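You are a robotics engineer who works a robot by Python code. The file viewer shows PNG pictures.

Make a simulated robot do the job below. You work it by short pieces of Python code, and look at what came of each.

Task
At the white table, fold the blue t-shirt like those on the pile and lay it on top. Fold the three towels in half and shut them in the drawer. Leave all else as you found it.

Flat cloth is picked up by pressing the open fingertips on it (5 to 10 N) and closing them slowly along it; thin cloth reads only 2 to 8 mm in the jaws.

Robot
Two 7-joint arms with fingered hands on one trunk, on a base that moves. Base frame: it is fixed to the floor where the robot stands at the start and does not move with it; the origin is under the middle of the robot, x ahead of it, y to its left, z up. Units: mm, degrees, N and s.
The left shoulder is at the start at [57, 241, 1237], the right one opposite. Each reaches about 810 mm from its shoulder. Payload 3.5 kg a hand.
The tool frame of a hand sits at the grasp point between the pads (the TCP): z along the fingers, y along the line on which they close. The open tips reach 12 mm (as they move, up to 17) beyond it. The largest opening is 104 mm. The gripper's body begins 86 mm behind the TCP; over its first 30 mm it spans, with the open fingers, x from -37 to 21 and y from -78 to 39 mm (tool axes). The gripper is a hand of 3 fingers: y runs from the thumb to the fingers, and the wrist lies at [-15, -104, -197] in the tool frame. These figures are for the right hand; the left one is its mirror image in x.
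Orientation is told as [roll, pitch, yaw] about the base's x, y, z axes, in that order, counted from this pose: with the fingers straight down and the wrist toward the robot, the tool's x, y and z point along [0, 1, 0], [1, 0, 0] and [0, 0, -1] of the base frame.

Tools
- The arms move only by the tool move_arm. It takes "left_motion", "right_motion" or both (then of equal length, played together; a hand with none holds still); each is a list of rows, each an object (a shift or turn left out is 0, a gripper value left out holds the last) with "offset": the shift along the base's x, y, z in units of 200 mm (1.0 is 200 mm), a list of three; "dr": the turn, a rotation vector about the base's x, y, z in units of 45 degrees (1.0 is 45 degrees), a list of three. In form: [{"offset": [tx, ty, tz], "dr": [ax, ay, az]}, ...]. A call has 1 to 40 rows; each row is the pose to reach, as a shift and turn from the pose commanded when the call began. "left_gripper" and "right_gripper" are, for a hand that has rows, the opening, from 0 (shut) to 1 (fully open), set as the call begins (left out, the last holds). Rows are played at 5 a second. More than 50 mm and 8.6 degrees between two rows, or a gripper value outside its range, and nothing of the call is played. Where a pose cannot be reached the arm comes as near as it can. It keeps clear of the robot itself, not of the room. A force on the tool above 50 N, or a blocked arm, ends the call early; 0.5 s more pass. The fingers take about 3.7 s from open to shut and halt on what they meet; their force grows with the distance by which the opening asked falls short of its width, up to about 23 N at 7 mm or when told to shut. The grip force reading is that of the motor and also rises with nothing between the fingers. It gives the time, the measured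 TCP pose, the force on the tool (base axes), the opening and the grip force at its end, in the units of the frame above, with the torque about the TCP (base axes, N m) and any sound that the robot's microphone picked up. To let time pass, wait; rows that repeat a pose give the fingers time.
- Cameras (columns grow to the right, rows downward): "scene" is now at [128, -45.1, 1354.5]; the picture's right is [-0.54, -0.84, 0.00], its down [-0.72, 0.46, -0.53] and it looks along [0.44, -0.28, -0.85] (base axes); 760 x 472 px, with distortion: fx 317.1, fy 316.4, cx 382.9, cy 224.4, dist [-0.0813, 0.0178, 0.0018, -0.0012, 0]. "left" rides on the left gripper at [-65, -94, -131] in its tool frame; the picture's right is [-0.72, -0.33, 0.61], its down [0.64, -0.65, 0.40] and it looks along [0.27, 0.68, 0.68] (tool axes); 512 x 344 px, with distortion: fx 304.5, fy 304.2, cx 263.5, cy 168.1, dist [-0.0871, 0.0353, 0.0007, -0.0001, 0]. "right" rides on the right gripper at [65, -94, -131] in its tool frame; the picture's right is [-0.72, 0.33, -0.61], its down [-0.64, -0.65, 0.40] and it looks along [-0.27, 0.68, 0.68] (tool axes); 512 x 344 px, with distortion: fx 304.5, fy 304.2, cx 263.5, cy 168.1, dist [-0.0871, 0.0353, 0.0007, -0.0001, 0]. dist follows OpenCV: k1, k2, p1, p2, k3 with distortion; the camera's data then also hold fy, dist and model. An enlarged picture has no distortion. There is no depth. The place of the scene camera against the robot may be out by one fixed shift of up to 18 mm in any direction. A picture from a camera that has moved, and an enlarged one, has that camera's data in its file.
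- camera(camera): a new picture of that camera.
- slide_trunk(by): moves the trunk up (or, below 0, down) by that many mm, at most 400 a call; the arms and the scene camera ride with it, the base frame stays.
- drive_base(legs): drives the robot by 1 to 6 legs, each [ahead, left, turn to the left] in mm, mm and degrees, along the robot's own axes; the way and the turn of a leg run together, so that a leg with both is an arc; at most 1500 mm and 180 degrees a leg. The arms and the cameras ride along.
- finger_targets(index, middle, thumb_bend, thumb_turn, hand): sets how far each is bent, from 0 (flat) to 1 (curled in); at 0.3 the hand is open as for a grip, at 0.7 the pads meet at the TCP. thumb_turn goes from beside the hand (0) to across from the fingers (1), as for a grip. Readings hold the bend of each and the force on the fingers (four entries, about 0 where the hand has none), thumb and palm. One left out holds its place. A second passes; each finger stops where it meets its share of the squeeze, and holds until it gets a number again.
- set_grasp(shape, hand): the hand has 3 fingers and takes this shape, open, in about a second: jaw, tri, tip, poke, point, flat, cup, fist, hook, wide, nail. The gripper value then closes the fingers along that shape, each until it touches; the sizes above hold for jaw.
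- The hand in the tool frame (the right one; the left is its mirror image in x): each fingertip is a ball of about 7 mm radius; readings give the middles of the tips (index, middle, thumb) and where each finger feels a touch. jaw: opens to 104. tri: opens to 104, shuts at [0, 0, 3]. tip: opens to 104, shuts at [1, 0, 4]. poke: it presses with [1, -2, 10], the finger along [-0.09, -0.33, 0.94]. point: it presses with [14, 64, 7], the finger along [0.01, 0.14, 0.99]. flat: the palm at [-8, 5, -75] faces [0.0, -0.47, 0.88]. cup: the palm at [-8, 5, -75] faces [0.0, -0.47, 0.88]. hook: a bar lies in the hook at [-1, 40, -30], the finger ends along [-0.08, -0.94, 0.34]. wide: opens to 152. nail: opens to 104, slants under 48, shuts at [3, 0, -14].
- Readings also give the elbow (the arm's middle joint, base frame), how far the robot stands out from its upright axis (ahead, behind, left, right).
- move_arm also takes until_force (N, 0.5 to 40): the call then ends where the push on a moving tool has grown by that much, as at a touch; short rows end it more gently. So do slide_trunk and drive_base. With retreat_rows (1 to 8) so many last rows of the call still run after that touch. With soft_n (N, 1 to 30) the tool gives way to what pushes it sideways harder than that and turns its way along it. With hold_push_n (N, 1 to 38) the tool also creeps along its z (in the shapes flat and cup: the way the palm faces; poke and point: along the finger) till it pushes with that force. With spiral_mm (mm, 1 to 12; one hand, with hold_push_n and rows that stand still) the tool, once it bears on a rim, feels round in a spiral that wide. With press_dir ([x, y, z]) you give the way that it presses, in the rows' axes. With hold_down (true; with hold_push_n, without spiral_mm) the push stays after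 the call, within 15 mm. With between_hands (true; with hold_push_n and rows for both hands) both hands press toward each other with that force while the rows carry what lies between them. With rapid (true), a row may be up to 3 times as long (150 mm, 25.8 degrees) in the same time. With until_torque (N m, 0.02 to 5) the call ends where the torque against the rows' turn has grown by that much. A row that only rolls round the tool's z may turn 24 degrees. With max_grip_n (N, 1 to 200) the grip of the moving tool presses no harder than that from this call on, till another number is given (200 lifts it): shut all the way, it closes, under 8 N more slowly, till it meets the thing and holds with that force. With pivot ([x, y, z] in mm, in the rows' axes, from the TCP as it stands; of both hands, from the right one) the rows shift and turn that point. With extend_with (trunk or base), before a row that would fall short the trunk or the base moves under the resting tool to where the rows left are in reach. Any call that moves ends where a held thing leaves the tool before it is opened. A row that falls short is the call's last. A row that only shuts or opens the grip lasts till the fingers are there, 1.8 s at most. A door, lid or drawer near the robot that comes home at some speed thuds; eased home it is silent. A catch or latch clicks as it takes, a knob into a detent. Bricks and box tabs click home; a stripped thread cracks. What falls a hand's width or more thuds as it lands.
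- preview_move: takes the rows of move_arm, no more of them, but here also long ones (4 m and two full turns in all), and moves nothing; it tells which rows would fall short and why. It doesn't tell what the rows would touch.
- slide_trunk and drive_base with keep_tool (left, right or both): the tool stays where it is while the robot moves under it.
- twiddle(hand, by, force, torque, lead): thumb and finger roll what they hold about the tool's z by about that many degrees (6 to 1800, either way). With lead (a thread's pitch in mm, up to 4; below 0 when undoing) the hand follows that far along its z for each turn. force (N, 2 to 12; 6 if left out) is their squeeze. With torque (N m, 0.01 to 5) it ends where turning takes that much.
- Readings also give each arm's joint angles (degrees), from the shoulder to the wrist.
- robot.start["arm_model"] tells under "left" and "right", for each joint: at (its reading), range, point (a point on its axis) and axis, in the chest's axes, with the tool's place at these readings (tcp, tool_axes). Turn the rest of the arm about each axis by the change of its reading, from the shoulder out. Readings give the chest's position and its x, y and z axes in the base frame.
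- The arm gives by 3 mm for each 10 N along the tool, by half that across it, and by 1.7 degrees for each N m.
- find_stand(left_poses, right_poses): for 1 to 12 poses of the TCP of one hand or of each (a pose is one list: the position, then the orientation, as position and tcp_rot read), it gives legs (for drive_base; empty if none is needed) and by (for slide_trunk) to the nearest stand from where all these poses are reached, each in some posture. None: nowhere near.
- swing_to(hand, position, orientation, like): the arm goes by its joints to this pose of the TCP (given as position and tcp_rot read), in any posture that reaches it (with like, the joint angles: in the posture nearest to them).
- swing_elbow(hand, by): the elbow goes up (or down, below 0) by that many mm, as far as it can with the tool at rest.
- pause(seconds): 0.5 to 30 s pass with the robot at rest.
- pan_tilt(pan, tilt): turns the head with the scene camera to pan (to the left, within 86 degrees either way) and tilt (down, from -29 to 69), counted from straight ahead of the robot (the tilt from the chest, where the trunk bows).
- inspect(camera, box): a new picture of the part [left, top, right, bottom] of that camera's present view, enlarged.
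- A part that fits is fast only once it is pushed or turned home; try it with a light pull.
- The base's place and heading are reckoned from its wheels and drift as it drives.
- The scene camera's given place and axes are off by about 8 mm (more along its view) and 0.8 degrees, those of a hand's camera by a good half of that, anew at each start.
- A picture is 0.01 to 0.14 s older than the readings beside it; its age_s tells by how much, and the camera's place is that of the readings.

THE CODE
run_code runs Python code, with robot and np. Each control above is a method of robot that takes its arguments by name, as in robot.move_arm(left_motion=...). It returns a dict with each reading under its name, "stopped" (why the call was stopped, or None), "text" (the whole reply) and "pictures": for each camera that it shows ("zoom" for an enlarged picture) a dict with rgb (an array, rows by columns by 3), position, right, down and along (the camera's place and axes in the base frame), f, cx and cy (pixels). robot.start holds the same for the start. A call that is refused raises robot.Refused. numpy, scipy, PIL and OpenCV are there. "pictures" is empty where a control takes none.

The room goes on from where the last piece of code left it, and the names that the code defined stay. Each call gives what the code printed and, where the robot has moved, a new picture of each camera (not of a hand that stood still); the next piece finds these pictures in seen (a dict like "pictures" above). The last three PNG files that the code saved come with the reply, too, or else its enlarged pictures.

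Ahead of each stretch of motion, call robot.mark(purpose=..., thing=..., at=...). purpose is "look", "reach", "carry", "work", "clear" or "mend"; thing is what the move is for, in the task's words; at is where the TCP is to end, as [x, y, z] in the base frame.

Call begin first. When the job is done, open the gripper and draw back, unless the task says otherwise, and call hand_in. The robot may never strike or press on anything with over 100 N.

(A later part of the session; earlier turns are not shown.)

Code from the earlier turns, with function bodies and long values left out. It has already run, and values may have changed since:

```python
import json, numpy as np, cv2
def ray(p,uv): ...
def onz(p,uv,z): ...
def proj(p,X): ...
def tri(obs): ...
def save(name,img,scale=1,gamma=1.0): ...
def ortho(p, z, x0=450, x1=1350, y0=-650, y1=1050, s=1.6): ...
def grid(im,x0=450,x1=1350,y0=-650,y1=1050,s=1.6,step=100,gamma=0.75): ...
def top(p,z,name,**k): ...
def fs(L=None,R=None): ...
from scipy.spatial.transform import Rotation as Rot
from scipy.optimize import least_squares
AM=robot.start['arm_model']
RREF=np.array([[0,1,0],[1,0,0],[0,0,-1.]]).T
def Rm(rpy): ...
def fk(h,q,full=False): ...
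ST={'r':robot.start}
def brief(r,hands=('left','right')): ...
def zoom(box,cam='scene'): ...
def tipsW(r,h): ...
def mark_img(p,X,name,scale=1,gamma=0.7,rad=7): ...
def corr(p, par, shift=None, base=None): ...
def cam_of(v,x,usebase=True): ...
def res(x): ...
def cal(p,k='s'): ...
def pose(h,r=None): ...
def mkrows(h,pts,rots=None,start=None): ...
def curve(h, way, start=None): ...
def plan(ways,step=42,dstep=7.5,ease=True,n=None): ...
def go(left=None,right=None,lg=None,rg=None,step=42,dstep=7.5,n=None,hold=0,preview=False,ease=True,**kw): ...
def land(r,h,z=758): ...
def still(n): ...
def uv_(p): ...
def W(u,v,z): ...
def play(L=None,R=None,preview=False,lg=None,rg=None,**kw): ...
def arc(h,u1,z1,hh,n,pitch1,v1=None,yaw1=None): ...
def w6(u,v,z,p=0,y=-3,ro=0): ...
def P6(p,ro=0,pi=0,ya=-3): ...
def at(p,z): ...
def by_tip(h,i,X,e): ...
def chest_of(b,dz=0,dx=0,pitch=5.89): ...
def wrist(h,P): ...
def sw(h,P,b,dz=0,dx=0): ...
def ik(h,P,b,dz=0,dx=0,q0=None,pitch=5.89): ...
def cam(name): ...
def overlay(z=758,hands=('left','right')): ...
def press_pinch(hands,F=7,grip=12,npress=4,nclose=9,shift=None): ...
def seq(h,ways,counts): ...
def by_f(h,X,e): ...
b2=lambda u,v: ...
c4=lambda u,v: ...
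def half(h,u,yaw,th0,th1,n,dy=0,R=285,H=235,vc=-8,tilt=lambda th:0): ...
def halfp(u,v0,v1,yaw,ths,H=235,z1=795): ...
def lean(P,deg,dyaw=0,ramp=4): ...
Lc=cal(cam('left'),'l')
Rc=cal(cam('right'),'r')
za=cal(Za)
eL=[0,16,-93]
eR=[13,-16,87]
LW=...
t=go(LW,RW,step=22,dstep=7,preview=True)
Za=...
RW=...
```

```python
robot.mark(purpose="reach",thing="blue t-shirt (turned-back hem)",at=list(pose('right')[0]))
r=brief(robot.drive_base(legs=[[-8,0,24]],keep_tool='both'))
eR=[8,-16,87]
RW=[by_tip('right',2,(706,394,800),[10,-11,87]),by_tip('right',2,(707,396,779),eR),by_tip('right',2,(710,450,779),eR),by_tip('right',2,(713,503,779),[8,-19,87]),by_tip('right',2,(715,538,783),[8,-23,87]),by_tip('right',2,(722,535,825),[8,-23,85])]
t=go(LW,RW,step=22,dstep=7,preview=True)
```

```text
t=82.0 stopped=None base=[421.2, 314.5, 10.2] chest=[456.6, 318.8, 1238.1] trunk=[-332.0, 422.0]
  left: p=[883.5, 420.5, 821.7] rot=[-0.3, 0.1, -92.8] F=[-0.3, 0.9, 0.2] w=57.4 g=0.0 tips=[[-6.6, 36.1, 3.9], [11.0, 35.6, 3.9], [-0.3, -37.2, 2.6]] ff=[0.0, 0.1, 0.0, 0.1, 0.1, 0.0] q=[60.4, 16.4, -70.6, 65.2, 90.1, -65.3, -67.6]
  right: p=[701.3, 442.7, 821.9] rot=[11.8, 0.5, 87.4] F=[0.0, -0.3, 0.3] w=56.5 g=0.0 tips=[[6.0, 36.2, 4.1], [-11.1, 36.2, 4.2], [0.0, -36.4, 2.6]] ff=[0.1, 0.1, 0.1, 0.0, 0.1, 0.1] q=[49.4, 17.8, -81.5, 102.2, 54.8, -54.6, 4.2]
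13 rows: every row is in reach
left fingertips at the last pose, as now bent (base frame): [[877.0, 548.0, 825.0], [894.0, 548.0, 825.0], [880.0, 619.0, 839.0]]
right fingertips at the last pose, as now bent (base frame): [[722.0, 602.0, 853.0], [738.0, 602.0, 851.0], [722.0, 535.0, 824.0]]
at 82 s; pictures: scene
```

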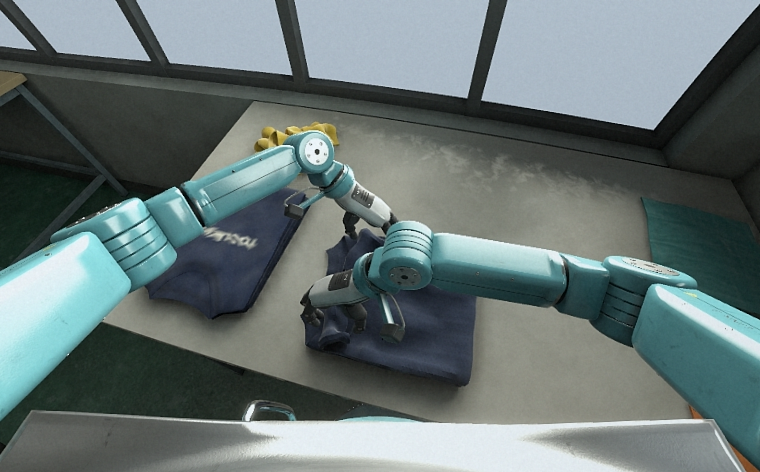

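```python
robot.mark(purpose="work",thing="blue t-shirt (smooth out the turned-back hem)",at=list(LW[-1][:3]))
r=go(LW,RW,step=22,dstep=7)
Za=zoom([270,205,490,395]);save('c.png',Za['rgb'],1,0.6)
```

```text
t=85.0 stopped=None base=[421.2, 314.5, 10.2] chest=[456.4, 318.8, 1238.2] trunk=[-332.0, 422.0]
  left: p=[882.1, 582.5, 835.4] rot=[0.0, 9.9, -87.9] F=[-0.9, -0.2, 0.8] w=57.4 g=0.1 tips=[[-6.6, 36.1, 3.9], [11.0, 35.6, 3.9], [-0.3, -37.2, 2.6]] ff=[0.1, 0.1, 0.1, 0.1, 0.1, 0.0] q=[63.4, 33.3, -70.6, 70.5, 90.2, -70.6, -69.9]
  right: p=[725.4, 566.9, 841.6] rot=[8.2, -22.9, 85.0] F=[-0.1, 0.4, 0.5] w=56.5 g=0.0 tips=[[6.0, 36.2, 4.1], [-11.1, 36.2, 4.2], [0.0, -36.4, 2.6]] ff=[0.1, 0.0, 0.0, 0.1, 0.0, 0.0] q=[43.8, 5.7, -77.2, 85.9, 52.4, -30.8, -7.9]
  left joints allow a turn about the tool's z of: [60.0, -160.0] | right joints allow a turn about the tool's z of: [40.0, -10.0]
at 85 s; pictures: scene, right, left, c.png
```

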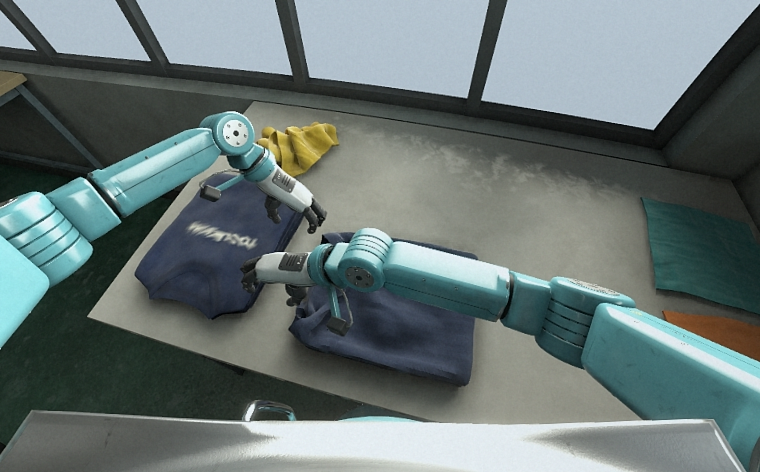

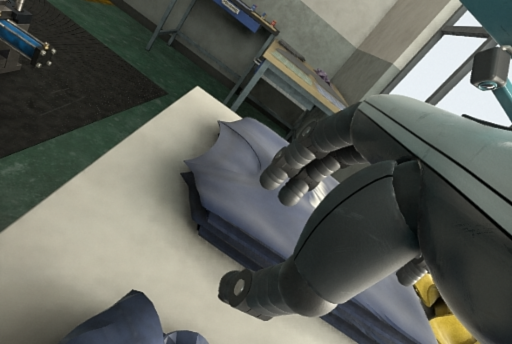

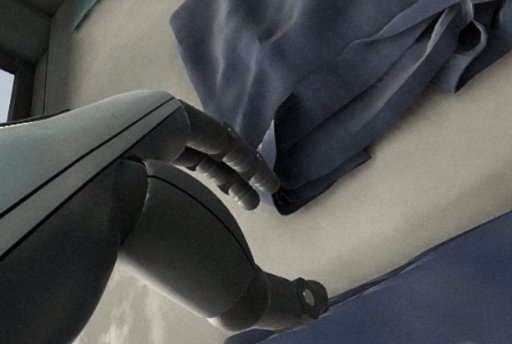

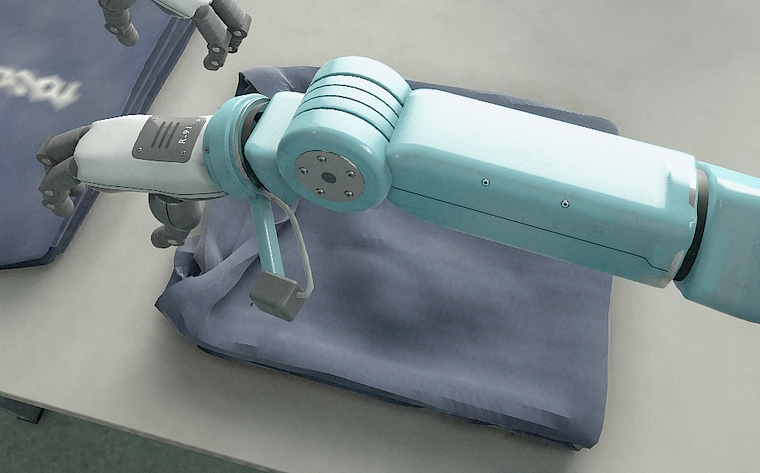

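```python
RW=[[760,450,870,4,-12,86],[880,215,850,0,0,87]]
t=go(None,RW,preview=True)
if 'every row' in t:
    robot.mark(purpose="reach",thing="blue t-shirt (fold edge)",at=[880,215,850])
    r=go(None,RW)
    S5=cam('scene');top(cal(S5),775,'a.png',x0=550,x1=1100,y0=50,y1=750,s=0.8,step=50)
    Za=zoom([270,205,490,395]);save('c.png',Za['rgb'],1,0.6)
```

```text
11 rows: every row is in reach
right fingertips at the last pose, as now bent (base frame): [[876.0, 252.0, 846.0], [893.0, 251.0, 846.0], [878.0, 178.0, 847.0]]
t=87.6 stopped=None base=[421.2, 314.5, 10.2] chest=[456.4, 318.8, 1238.3] trunk=[-332.0, 422.0]
  right: p=[879.9, 215.0, 850.2] rot=[-0.2, -0.5, 86.8] F=[-0.2, -0.2, 0.4] w=56.5 g=0.1 tips=[[6.5, 35.2, 3.6], [-11.1, 36.2, 4.2], [0.0, -36.4, 2.6]] ff=[0.1, 0.1, 0.0, 0.0, 0.0, 0.0] q=[53.8, 52.1, -69.8, 100.3, 86.8, -49.7, -41.3]
  right joints allow a turn about the tool's z of: [180.0, -160.0]
at 88 s; pictures: scene, right, a.png, c.png
```

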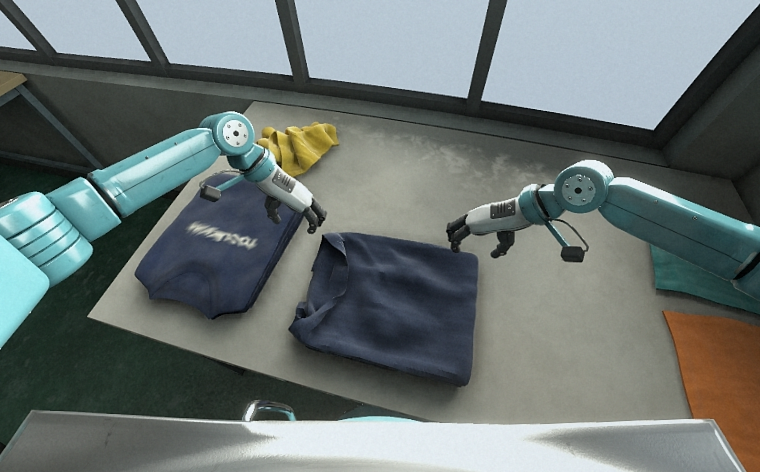

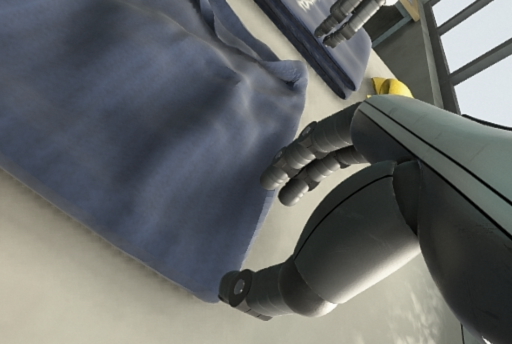

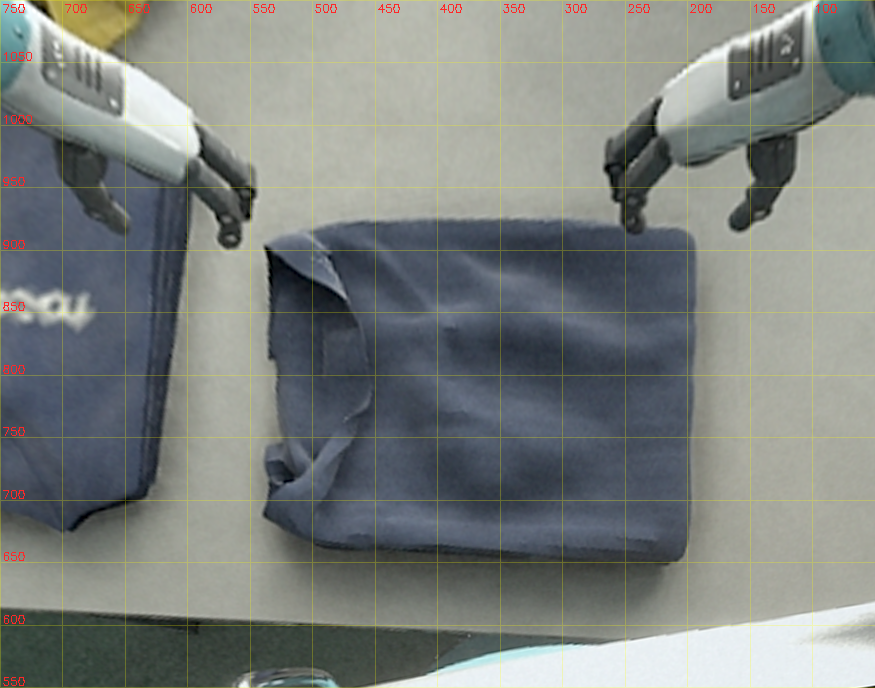

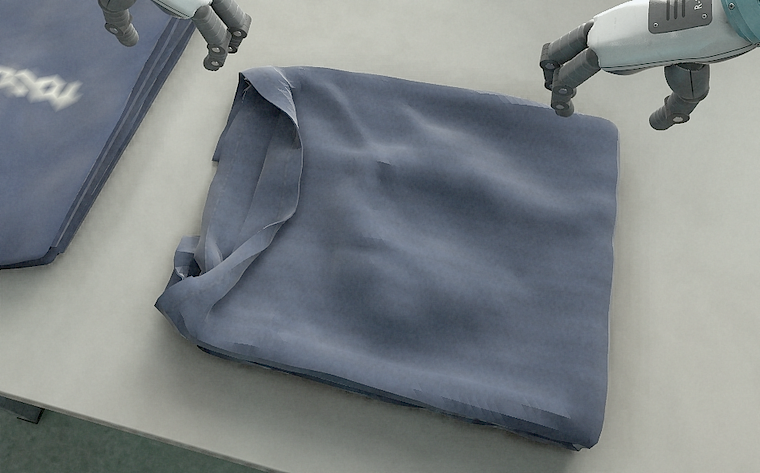

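```python
Rc=cal(cam('right'),'r');Lc=cal(cam('left'),'l');za=cal(Za)
eL=[0,16,-93]
LW=[by_f('left',(830,470,835),[0,14,-92]),by_f('left',(800,428,812),eL),by_f('left',(798,432,786),eL),by_f('left',(800,480,784),eL),by_f('left',(803,535,782),eL),by_f('left',(800,545,825),[0,10,-85])]
t=go(LW,step=26,dstep=7,preview=True)
if 'every row' in t:
    robot.mark(purpose="work",thing="blue t-shirt (smooth the gaping hem)",at=list(LW[-1][:3]))
    r=go(LW,step=26,dstep=7)
    Za=zoom([270,205,490,395]);save('c.png',Za['rgb'],1,0.6)
for b in ([400,30,45],[380,60,50],[400,100,40]):
    print(b,ik('left',[690,222,765,0,0,87],b,q0=[30,30,-30,100,10,-60,60]),ik('right',[885,212,765,0,0,87],b))
```

```text
14 rows: every row is in reach
left fingertips at the last pose, as now bent (base frame): [[792.0, 544.0, 825.0], [808.0, 546.0, 825.0], [791.0, 616.0, 839.0]]
t=90.8 stopped=None base=[421.2, 314.4, 10.2] chest=[456.7, 318.8, 1237.5] trunk=[-332.0, 422.0]
  left: p=[794.5, 579.9, 835.8] rot=[0.1, 9.9, -85.3] F=[-0.7, -0.2, 0.3] w=57.4 g=0.0 tips=[[-6.6, 36.1, 3.9], [11.0, 35.6, 3.9], [-0.3, -37.2, 2.6]] ff=[0.0, 0.0, 0.1, 0.1, 0.0, 0.0] q=[58.4, 48.8, -74.4, 97.9, 86.3, -62.9, -54.7]
  left joints allow a turn about the tool's z of: [150.0, -170.0]
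[400, 30, 45] (array([  19.,  -18.,  -63.,   73.,  -33., -104.,  100.]), 0.0, array([405., 210., 968.])) (array([ 38.,  47., -60.,  91.,  55., -37.,  -5.]), 0.0, array([ 845., -153., 1054.]))
[380, 60, 50] (array([  38.,  -23.,  -90.,   61.,    1., -104.,  121.]), 4.6, array([ 434.,  274., 1012.])) (array([ 32.,  59., -59.,  95.,  60., -30.,  -5.]), 0.0, array([ 847., -140., 1085.]))
[400, 100, 40] (array([  16.,  -23.,  -66.,   69.,  -35., -107.,  108.]), 0.0, array([422., 248., 975.])) (array([ 37.,  52., -63.,  95.,  61., -35., -11.]), 0.0, array([ 830., -144., 1068.]))
at 91 s; pictures: scene, left, c.png
```

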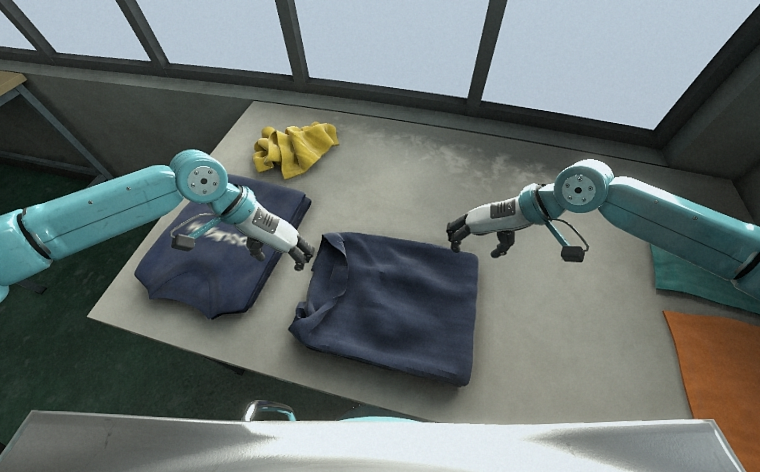

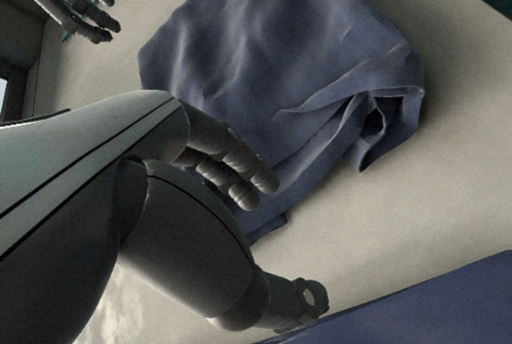

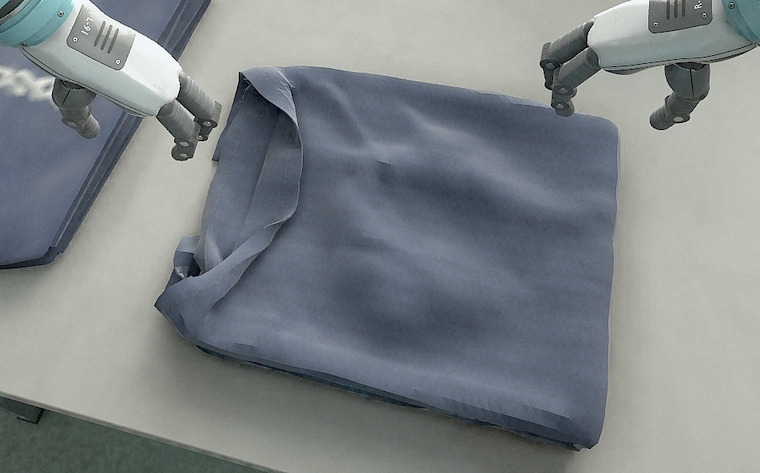

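```python
Zl=zoom([230,20,450,240],'left');save('a.png',Zl['rgb'],1.5,0.55)
Zs=zoom([280,220,380,345]);save('b.png',Zs['rgb'],1.3,0.55)
print(Zl['rgb'].shape,Zs['rgb'].shape)
```

```text
(346, 512, 3) (473, 760, 3)
at 91 s; pictures: a.png, b.png
```

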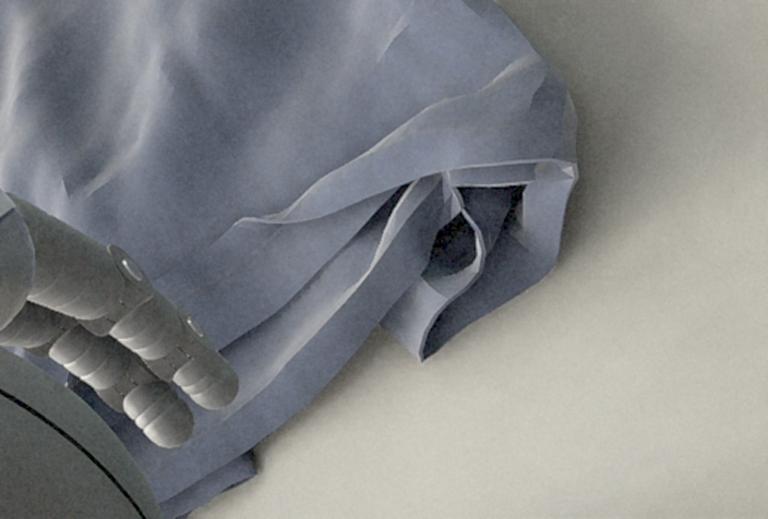

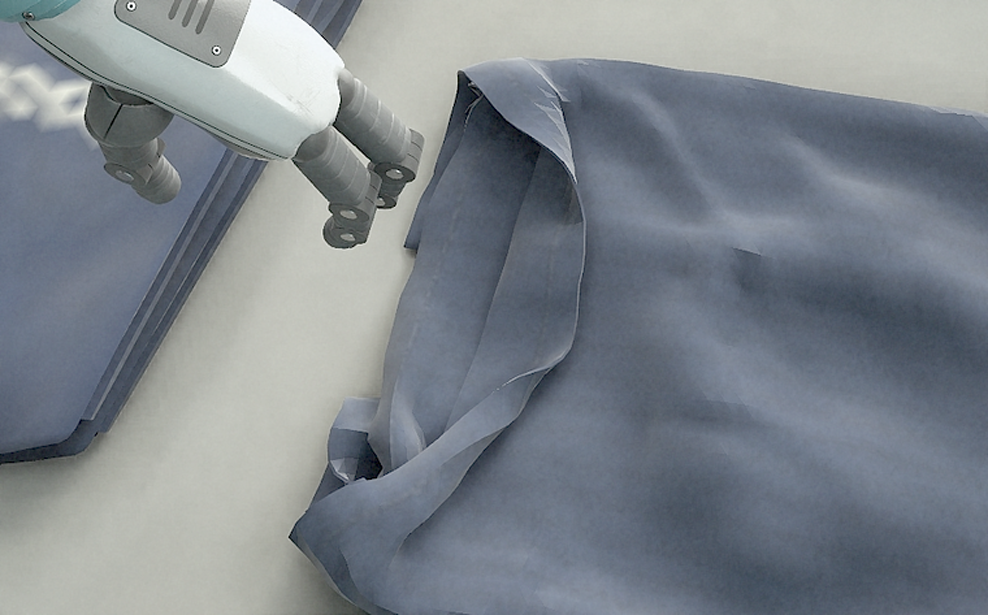

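```python
zl=cal(Zl,'l');zs=cal(Zs)
sc=lambda p,s:((p[0]+.5)/s-.5,(p[1]+.5)/s-.5)
for n,a,b in(('kink',(238,222),(565,358)),('crossing',(300,215),(505,385)),('near corner',(573,172),(290,537)),('near flap corner',(423,361),(345,399)),('far flap corner',(256,473),(404,245)),('crease',(66,195),(735,250))):
    print(n,tri([(zl,sc(a,1.5)),(zs,sc(b,1.3))]))
```

```text
kink (array([777.2, 455.2, 768.5]), [1.7, 1.7])
crossing (array([756.8, 475.6, 773.8]), [4.3, 4.3])
near corner (array([683.1, 535.7, 785.5]), [1.4, 1.4])
near flap corner (array([749. , 544.2, 753.5]), [0.9, 0.9])
far flap corner (array([823.3, 543. , 751.1]), [0.4, 0.4])
crease (array([832.7, 393.5, 787.6]), [1.1, 1.1])
at 91 s; pictures: none, as the robot has not moved
```

```python
eL=[0,16,-93]
LW=[by_f('left',(800,470,815),[0,14,-91]),by_f('left',(798,440,798),eL),by_f('left',(798,442,770),eL),by_f('left',(800,485,768),eL),by_f('left',(803,538,768),[0,22,-93]),by_f('left',(798,545,822),[0,12,-80])]
t=go(LW,step=24,dstep=7,preview=True)
print(by_f('left',(803,538,768),[0,22,-93])[:3]+Rm([0,22,-93])@RREF@np.array([0,-37,2.6]))
if 'every row' in t:
    robot.mark(purpose="mend",thing="blue t-shirt (smooth the gaping hem)",at=list(LW[-1][:3]))
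    r=go(LW,step=24,dstep=7)
    Za=zoom([270,205,490,395]);save('c.png',Za['rgb'],1,0.6)
```

```text
14 rows: every row is in reach
left fingertips at the last pose, as now bent (base frame): [[790.0, 543.0, 821.0], [807.0, 546.0, 821.0], [783.0, 614.0, 837.0]]
[804.31 605.08 796.5 ]
t=94.0 stopped=None base=[421.2, 314.5, 10.2] chest=[456.5, 318.8, 1237.7] trunk=[-332.0, 422.0]
  left: p=[789.6, 577.9, 833.1] rot=[0.2, 12.2, -79.7] F=[-0.4, 0.3, 1.5] w=57.4 g=0.1 tips=[[-6.6, 36.1, 3.9], [11.0, 35.6, 3.9], [-0.3, -37.2, 2.6]] ff=[0.0, 0.0, 0.0, 0.0, 0.0, 0.0] q=[57.9, 49.3, -75.1, 101.0, 80.8, -61.7, -45.1]
  left joints allow a turn about the tool's z of: [160.0, -160.0]
at 94 s; pictures: scene, left, c.png
```

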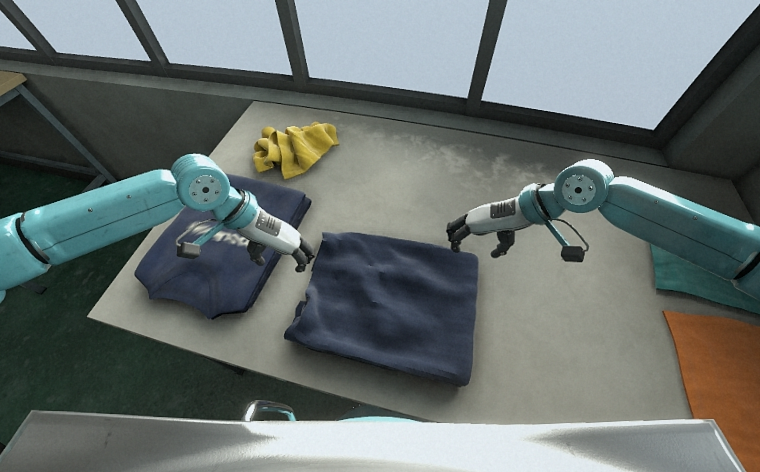

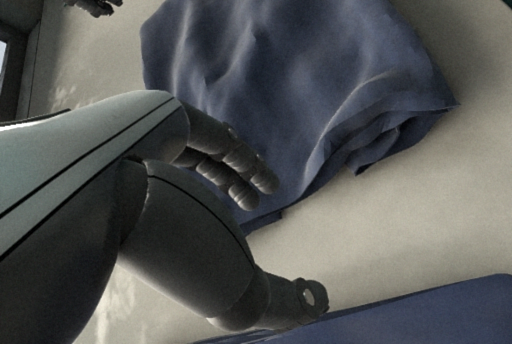

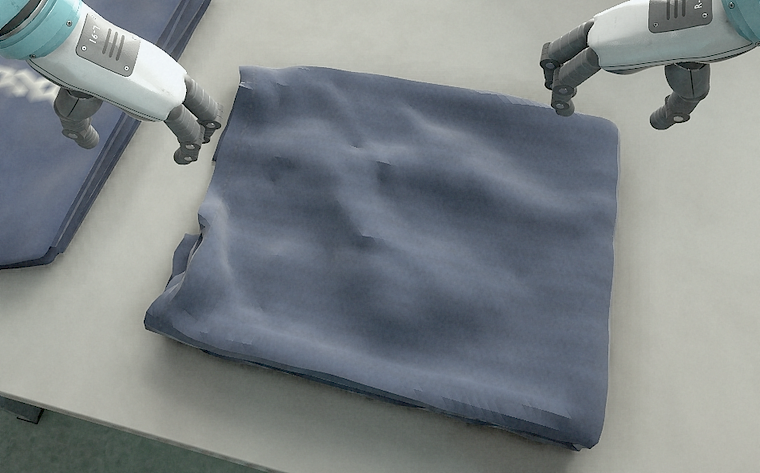

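```python
S6=cam('scene');top(cal(S6),768,'a.png',x0=550,x1=1100,y0=100,y1=1000,s=0.9,step=50)
print(fs([[692,218,768,0,0,75],[697,300,1000,0,-15,75],[700,330,1140,0,-25,75]],[[880,208,768,0,0,95],[885,290,1000,0,-15,95],[888,320,1140,0,-25,95]]))
print(fs([[692,218,768,0,0,87]],[[880,208,768,0,0,87]]))
print(fs([[712,868,1130,0,-22,-15],[860,856,960,0,-22,-15],[1015,843,800,0,-22,-15]],[[697,680,1130,0,-22,5],[845,668,960,0,-22,5],[1000,655,800,0,-22,5]]))
def margin(h,q):
    lim=np.array(AM[h]['range']);return float(np.min(np.minimum(q-lim[:,0],lim[:,1]-q)))
def ikm(h,P,b,dz=0,dx=0,pitch=5.89,seeds=([30,30,-30,100,10,-60,30],[50,20,-60,80,50,-60,0],[0,20,-10,100,-20,-70,70])):
    # redundancy resolved toward large joint margins
    c,R=chest_of(b,dz,dx,pitch);Pt=R.T@(np.array(P[:3])-c);At=R.T@Rm(P[3:])@RREF
    lim=np.array(AM[h]['range']);mid=lim.mean(1);hw=(lim[:,1]-lim[:,0])/2;best=None
    for q0 in seeds:
        def f(q):
            p,A=fk(h,q);return np.r_[p-Pt,Rot.from_matrix(A@At.T).as_rotvec()*200,((q-mid)/hw)**5*1.0]
        s=least_squares(f,q0,bounds=(lim[:,0],lim[:,1]),max_nfev=60);e=np.linalg.norm(s.fun[:6]);m=margin(h,s.x)-5*max(0,e-1)
        if best is None or m>best[0]:
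            pts=fk(h,s.x,True)[2];best=(round(m),np.round(s.x),np.round(pts[3]),np.round(pts[5]))
    return best
for b in ([330,0,30],[350,40,30],[380,20,40],[300,60,25],[350,100,25]):
    print(b,ikm('left',[692,218,768,0,0,75],b),'\n     ',ikm('right',[880,208,768,0,0,95],b))
```

```text
([[-75.0, -75.0, 0.0]], -100.0)
([[-75.0, -150.0, 0.0]], -100.0)
([[-75.0, 300.0, 0.0]], -200.0)
[330, 0, 30] (14, array([  27.,   -8.,  -56.,   76.,  -24., -101.,   96.]), array([ 169.,  173., -255.]), array([ 329.,  -55., -241.])) 
      (35, array([ 58.,  12., -61.,  39.,  85., -48., -58.]), array([ 283., -278., -146.]), array([ 540., -196., -219.]))
[350, 40, 30] (11, array([  22.,  -12.,  -57.,   78.,  -30., -103.,   97.]), array([ 143.,  156., -264.]), array([ 292.,  -80., -245.])) 
      (45, array([ 50.,  22., -57.,  59.,  76., -50., -48.]), array([ 251., -332., -173.]), array([ 503., -220., -223.]))
[380, 20, 40] (12, array([  22.,  -11.,  -64.,   79.,  -27., -101.,   94.]), array([ 143.,  155., -264.]), array([ 264.,  -97., -248.])) 
      (56, array([ 37.,  33., -47.,  79.,  65., -50., -34.]), array([ 195., -389., -198.]), array([ 447., -272., -229.]))
[300, 60, 25] (14, array([  60.,   -9., -100.,   66.,   31., -100.,  135.]), array([ 271.,  165., -153.]), array([ 335.,  -93., -240.])) 
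      (21, array([ 62.,   7., -57.,  23.,  90., -54., -76.]), array([ 294., -252., -128.]), array([ 557., -214., -217.]))
[350, 100, 25] (8, array([  21.,  -15.,  -60.,   75.,  -30., -107.,  104.]), array([ 137.,  136., -259.]), array([ 273., -108., -247.])) 
      (47, array([ 48.,  24., -56.,  63.,  77., -53., -53.]), array([ 244., -343., -177.]), array([ 495., -229., -224.]))
at 94 s; pictures: scene, a.png
```

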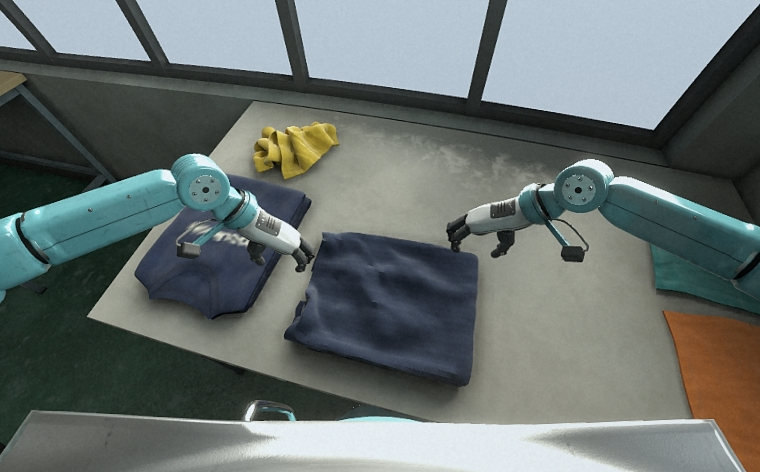

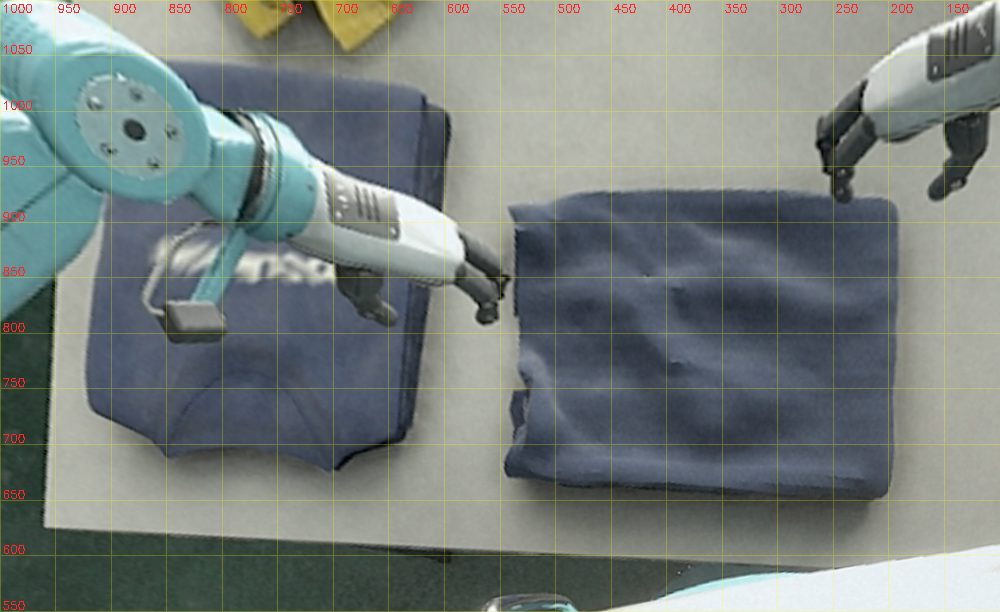

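```python
def base_now():
    r=ST['r'];c=np.array(r['chest position']);ax=np.array(r['chest axes'][1]);yaw=np.degrees(np.arctan2(-ax[0],ax[1]))
    b=c-Rm([0,0,yaw])@np.array([ST.get('cx',35),0,0]);return np.array([b[0],b[1],yaw])
def rel(P,b,dz=0):
    # world pose P seen from stand b (trunk +dz) -> same relative pose at the present stand
    c=base_now();Rz=Rm([0,0,c[2]-b[2]]);P=np.array(P,float)
    p=Rz@(P[:3]-[b[0],b[1],dz])+[c[0],c[1],0]
    return np.r_[p,P[3],P[4],P[5]+c[2]-b[2]]
def pv(left=None,right=None,b=None,dz=0,step=70,dstep=14,short=200):
    a={};Ws={}
    for h,w in(('left',left),('right',right)):
        if w is None: continue
        w=[rel(p,b,dz) for p in w] if b is not None else w
        Ws[h]=curve(h,w)
    seg=np.max([np.maximum(np.linalg.norm(np.diff(Wp[:,:3],axis=0),axis=1)/step,np.linalg.norm(np.diff(Wp[:,3:],axis=0),axis=1)/dstep) for Wp in Ws.values()],0)
    cnt=np.maximum(1,np.ceil(seg)).astype(int)
    while cnt.sum()>40: cnt[np.argmax(cnt)]-=1
    for h,Wp in Ws.items():
        P=np.array([Wp[i]+(Wp[i+1]-Wp[i])*k/n for i,n in enumerate(cnt) for k in range(1,n+1)])
        a[h+'_motion']=mkrows(h,P[:,:3],P[:,3:])
    try: t=robot.preview_move(**a)['text']
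    except robot.Refused as e: t='REFUSED '+str(e)
    return str(np.cumsum(cnt).tolist())+' '+' || '.join(l[:short] for l in t.split('\n') if 'fingertips' not in l)
print(base_now())
Lp=[[720,330,860,0,0,20],[692,218,830,0,0,75],[692,218,768,0,0,75],[697,280,950,0,-10,75],[700,330,1130,0,-22,75]]
Rp=[[880,208,850,0,0,90],[880,208,830,0,0,95],[880,208,768,0,0,95],[885,270,950,0,-10,95],[888,320,1130,0,-22,95]]
for b,dz in(([360,60,30],0),([360,60,30],-100),([340,100,20],-100),([370,150,10],-100),([380,20,40],-100),([330,20,30],-100)):
    print(b,dz,pv(Lp,Rp,b,dz))
```

```text
[422.06 312.59  10.22]
[360, 60, 30] 0 [6, 10, 11, 14, 17] every row is in reach
[360, 60, 30] -100 [6, 10, 11, 14, 17] every row is in reach
[340, 100, 20] -100 [7, 11, 12, 15, 18] every row is in reach
[370, 150, 10] -100 [8, 12, 13, 16, 19] left hand would fall short: row 12, 13, 14, 15, 16, 17, 18 (row 12: joint 6, 7 at its end (1 is at the shoulder); short by 12.0 mm and 6.0 degrees; another posture of the arm reaches the last pose; wi
[380, 20, 40] -100 [6, 10, 11, 14, 17] every row is in reach
[330, 20, 30] -100 [6, 10, 11, 14, 17] every row is in reach
at 94 s; pictures: scene
```

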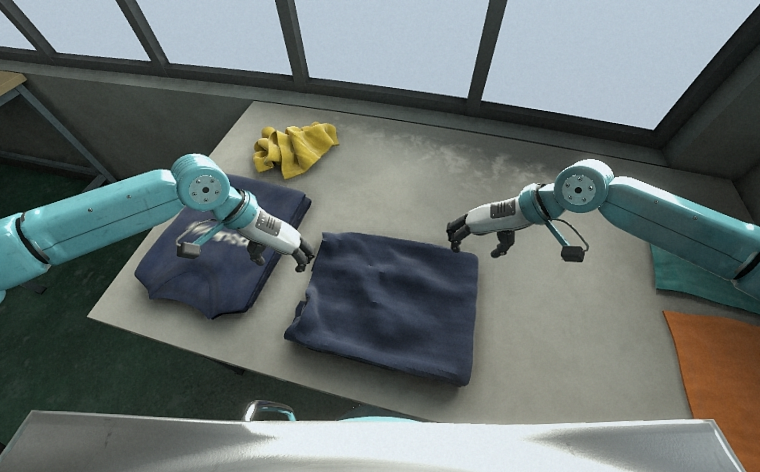

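```python
def leg_to(b):
    c=base_now();d=np.array(b[:2])-c[:2];dt=b[2]-c[2];m=np.radians(c[2]+dt/2)
    k=1/np.sinc(dt/360)
    return [float(k*(d[0]*np.cos(m)+d[1]*np.sin(m))),float(k*(-d[0]*np.sin(m)+d[1]*np.cos(m))),float(dt)]
Lp2=[[720,330,860,0,0,20],[692,218,830,0,0,84],[692,218,768,0,0,84],[697,280,950,0,-10,80],[700,330,1130,0,-22,75]]
print(pv(Lp2,Rp,[360,50,32],0))
robot.mark(purpose="reach",thing="blue t-shirt (fold edge)",at=[692,222,820])
lg_=leg_to([360,50,32]);print(lg_)
r=brief(robot.drive_base(legs=[lg_]));print(base_now())
LW=[[690,300,850,0,4,15],[692,222,822,0,0,84]];RW=[[860,175,840,0,0,98],[880,214,822,0,0,90]]
t=go(LW,RW,dstep=8,preview=True)
if 'every row' in t:
    r=go(LW,RW,dstep=8,lg=0.62,rg=0.62)
    overlay(765)
```

```text
[6, 11, 12, 15, 18] every row is in reach
[-153.39470014782975, -223.95491430097906, 21.775612842604584]
t=96.2 stopped=None base=[358.8, 54.0, 32.0] chest=[387.1, 74.8, 1237.7] trunk=[-332.0, 422.0]
  left: p=[601.0, 438.9, 832.9] rot=[0.1, 12.1, -58.0] F=[-0.3, -0.1, 0.9] w=57.4 g=0.1 tips=[[-6.6, 36.1, 3.9], [11.0, 35.6, 3.9], [-0.3, -37.2, 2.6]] ff=[0.0, 0.0, 0.1, 0.0, 0.0, 0.0] q=[57.9, 49.1, -75.0, 100.7, 80.9, -61.7, -45.3]
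  right: p=[818.5, 136.0, 850.4] rot=[-0.3, -0.4, 108.6] F=[0.4, 0.2, 0.1] w=56.5 g=0.1 tips=[[6.5, 35.2, 3.6], [-11.1, 36.2, 4.2], [0.0, -36.4, 2.6]] ff=[0.0, 0.0, 0.1, 0.0, 0.1, 0.0] q=[53.9, 52.1, -69.8, 100.6, 86.5, -49.8, -40.9]
[357.42  56.25  32.01]
19 rows: every row is in reach
left fingertips at the last pose, as now bent (base frame): [[702.0, 257.0, 818.0], [685.0, 259.0, 818.0], [688.0, 185.0, 819.0]]
right fingertips at the last pose, as now bent (base frame): [[874.0, 249.0, 818.0], [891.0, 250.0, 818.0], [880.0, 177.0, 819.0]]
t=101.0 stopped=None base=[358.7, 53.5, 32.0] chest=[386.9, 74.6, 1237.9] trunk=[-332.0, 422.0]
  left: p=[691.7, 222.5, 821.9] rot=[-0.2, -0.2, 84.3] F=[-0.5, 0.4, 1.2] w=64.2 g=0.0 tips=[[-6.1, 39.2, 3.5], [10.8, 39.1, 3.6], [0.4, -41.2, 2.9]] ff=[0.0, 0.1, 0.0, 0.0, 0.0, 0.0] q=[60.2, -8.7, -96.9, 81.5, 33.2, -115.1, 142.5]
  right: p=[879.6, 213.5, 822.0] rot=[0.1, 0.2, 90.2] F=[0.3, -0.4, 0.3] w=63.0 g=0.0 tips=[[6.5, 39.2, 4.0], [-11.0, 38.8, 4.0], [0.0, -40.4, 3.1]] ff=[0.1, 0.1, 0.0, 0.1, 0.0, 0.1] q=[57.0, 36.5, -70.0, 80.1, 75.4, -45.6, -24.6]
  left joints allow a turn about the tool's z of: [150.0, -40.0] | right joints allow a turn about the tool's z of: [80.0, -60.0]
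at 101 s; pictures: scene, right, left, left.png, right.png
```

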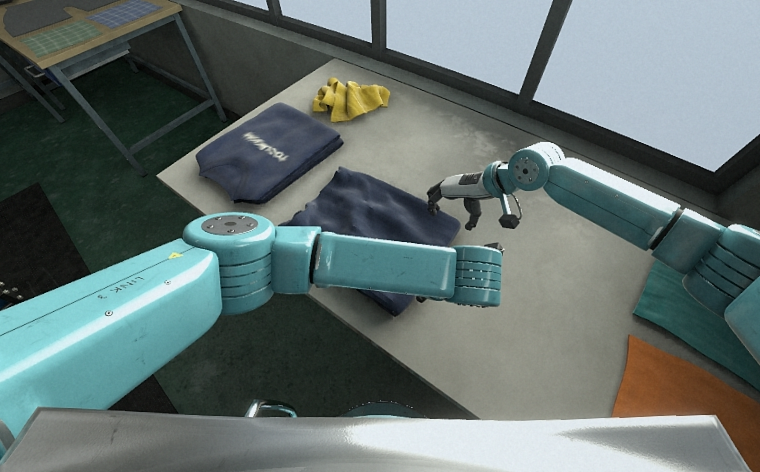

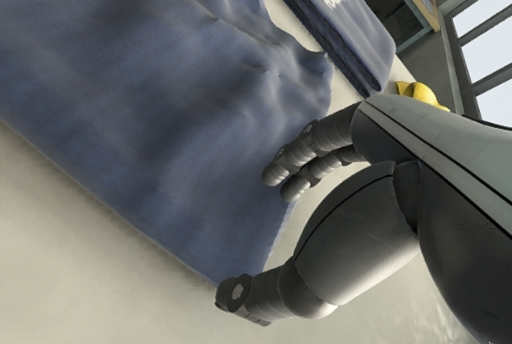

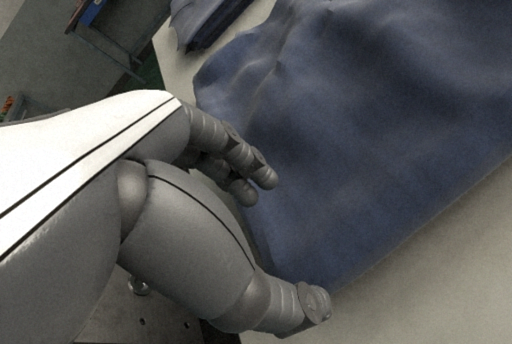

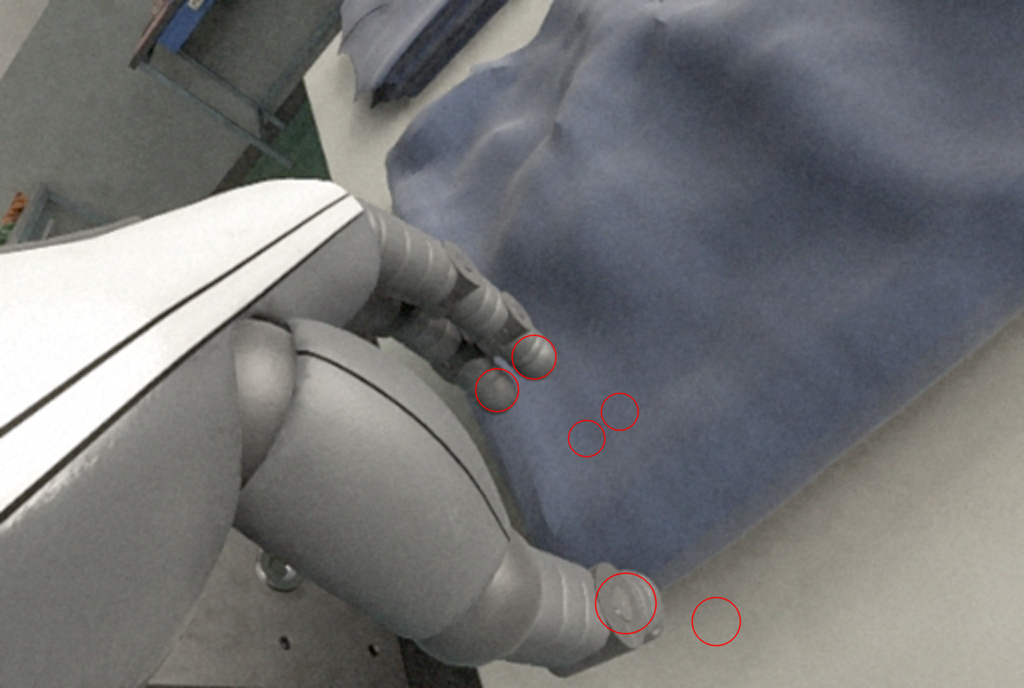

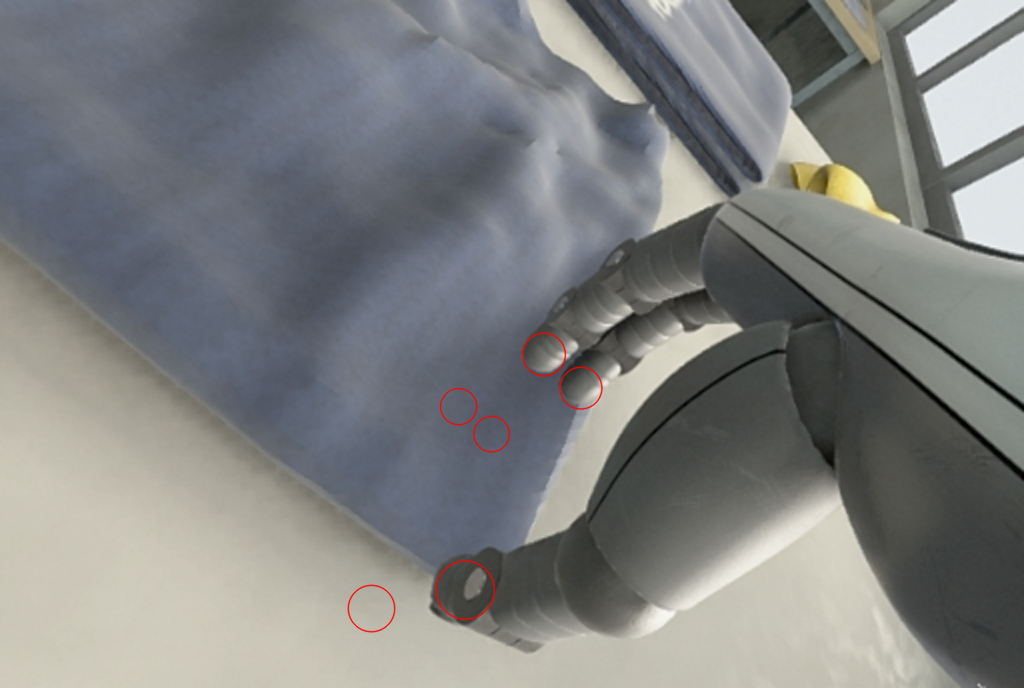

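```python
Lc=cal(cam('left'),'l');Rc=cal(cam('right'),'r')
print(onz(Lc,[(345,283),(420,229),(505,157)],764).tolist(),onz(Lc,[(270,265),(250,225)],764).tolist())
print(onz(Rc,[(210,282),(130,222),(10,127)],764).tolist(),onz(Rc,[(266,262),(288,215)],764).tolist())
Lp=[[690,226,772,0,-4,84],[694,250,850,0,-14,80],[698,300,1000,0,-22,76],[700,330,1150,0,-30,72]]
Rp=[[882,219,772,0,-4,89],[886,243,850,0,-14,89],[890,293,1000,0,-22,89],[892,323,1150,0,-30,89]]
print(pv(Lp,Rp,step=40,dstep=7))
```

```text
[[690.0, 199.3, 764.0], [746.6, 194.5, 764.0], [807.7, 193.3, 764.0]] [[648.9, 246.4, 764.0], [649.2, 289.3, 764.0]]
[[888.5, 193.6, 764.0], [823.2, 195.4, 764.0], [737.8, 198.6, 764.0]] [[923.3, 231.6, 764.0], [927.4, 283.3, 764.0]]
[2, 5, 9, 13] every row is in reach
at 101 s; pictures: scene
```

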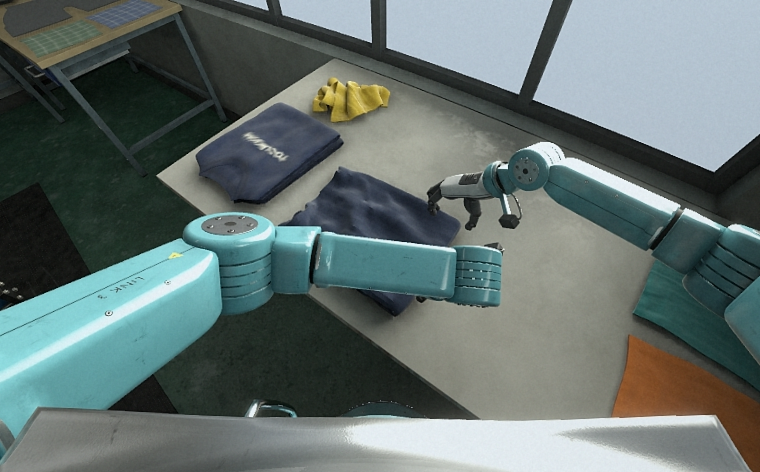

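```python
robot.mark(purpose="reach",thing="blue t-shirt (fold edge)",at=[690,226,768])
r=go([[690,224,795,0,-3,84],[690,225,773,0,-4.5,84]],[[883,217,795,0,-3,89],[884,219,773,0,-4.5,89]],step=16,lg=0.49,rg=0.49)
robot.mark(purpose="work",thing="blue t-shirt (pinch the fold)",at=[690,226,768])
r=press_pinch(('left','right'),F=7,grip=20,nclose=6)
a=zoom([150,120,400,330],'left');b=zoom([130,120,380,330],'right')
```

```text
t=102.5 stopped=None base=[358.7, 53.5, 32.0] chest=[386.9, 74.7, 1238.0] trunk=[-332.0, 422.0]
  left: p=[690.2, 224.0, 773.3] rot=[0.4, -4.1, 83.7] F=[0.0, 0.3, 0.8] w=50.2 g=0.0 tips=[[-5.5, 31.3, 3.9], [11.5, 31.9, 3.2], [0.8, -32.8, 2.8]] ff=[0.0, 0.1, 0.0, 0.0, 0.0, 0.0] q=[51.9, -11.7, -97.2, 70.3, 21.7, -111.5, 137.8]
  right: p=[884.1, 219.2, 772.8] rot=[-0.1, -4.3, 88.9] F=[0.0, 0.0, 1.1] w=50.4 g=0.0 tips=[[6.1, 32.1, 4.6], [-11.5, 31.6, 4.2], [-0.2, -32.9, 2.8]] ff=[0.0, 0.0, 0.0, 0.0, 0.0, 0.0] q=[51.3, 32.9, -68.4, 70.7, 80.4, -36.6, -35.8]
  left joints allow a turn about the tool's z of: [140.0, -20.0] | right joints allow a turn about the tool's z of: [0.0, -50.0]
t=103.8 stopped=None base=[358.8, 53.5, 32.0] chest=[386.8, 74.6, 1237.9] trunk=[-332.0, 422.0]
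  left: p=[690.1, 224.1, 768.7] rot=[0.4, -4.2, 83.7] F=[-0.2, 0.0, 2.4] w=50.4 g=0.1 tips=[[-5.5, 31.3, 3.9], [11.5, 31.9, 3.2], [-1.2, -33.6, 2.2]] ff=[0.1, 0.1, 0.0, 0.0, 0.0, 0.0] q=[51.6, -12.0, -97.5, 69.3, 21.4, -110.7, 137.9]
  right: p=[883.8, 220.0, 768.1] rot=[-0.1, -4.5, 88.9] F=[0.2, -0.4, 3.2] w=50.4 g=0.0 tips=[[6.1, 32.1, 4.6], [-11.4, 32.2, 3.4], [0.4, -34.4, 3.7]] ff=[0.0, 0.1, 0.1, 0.0, 0.1, 0.0] q=[50.8, 32.3, -68.2, 69.7, 80.7, -36.1, -36.8]
  left joints allow a turn about the tool's z of: [140.0, -20.0] | right joints allow a turn about the tool's z of: [0.0, -40.0]
NOT PRESSED left
at 104 s; pictures: scene, right, left, 241_zoom.png, 242_zoom.png
```

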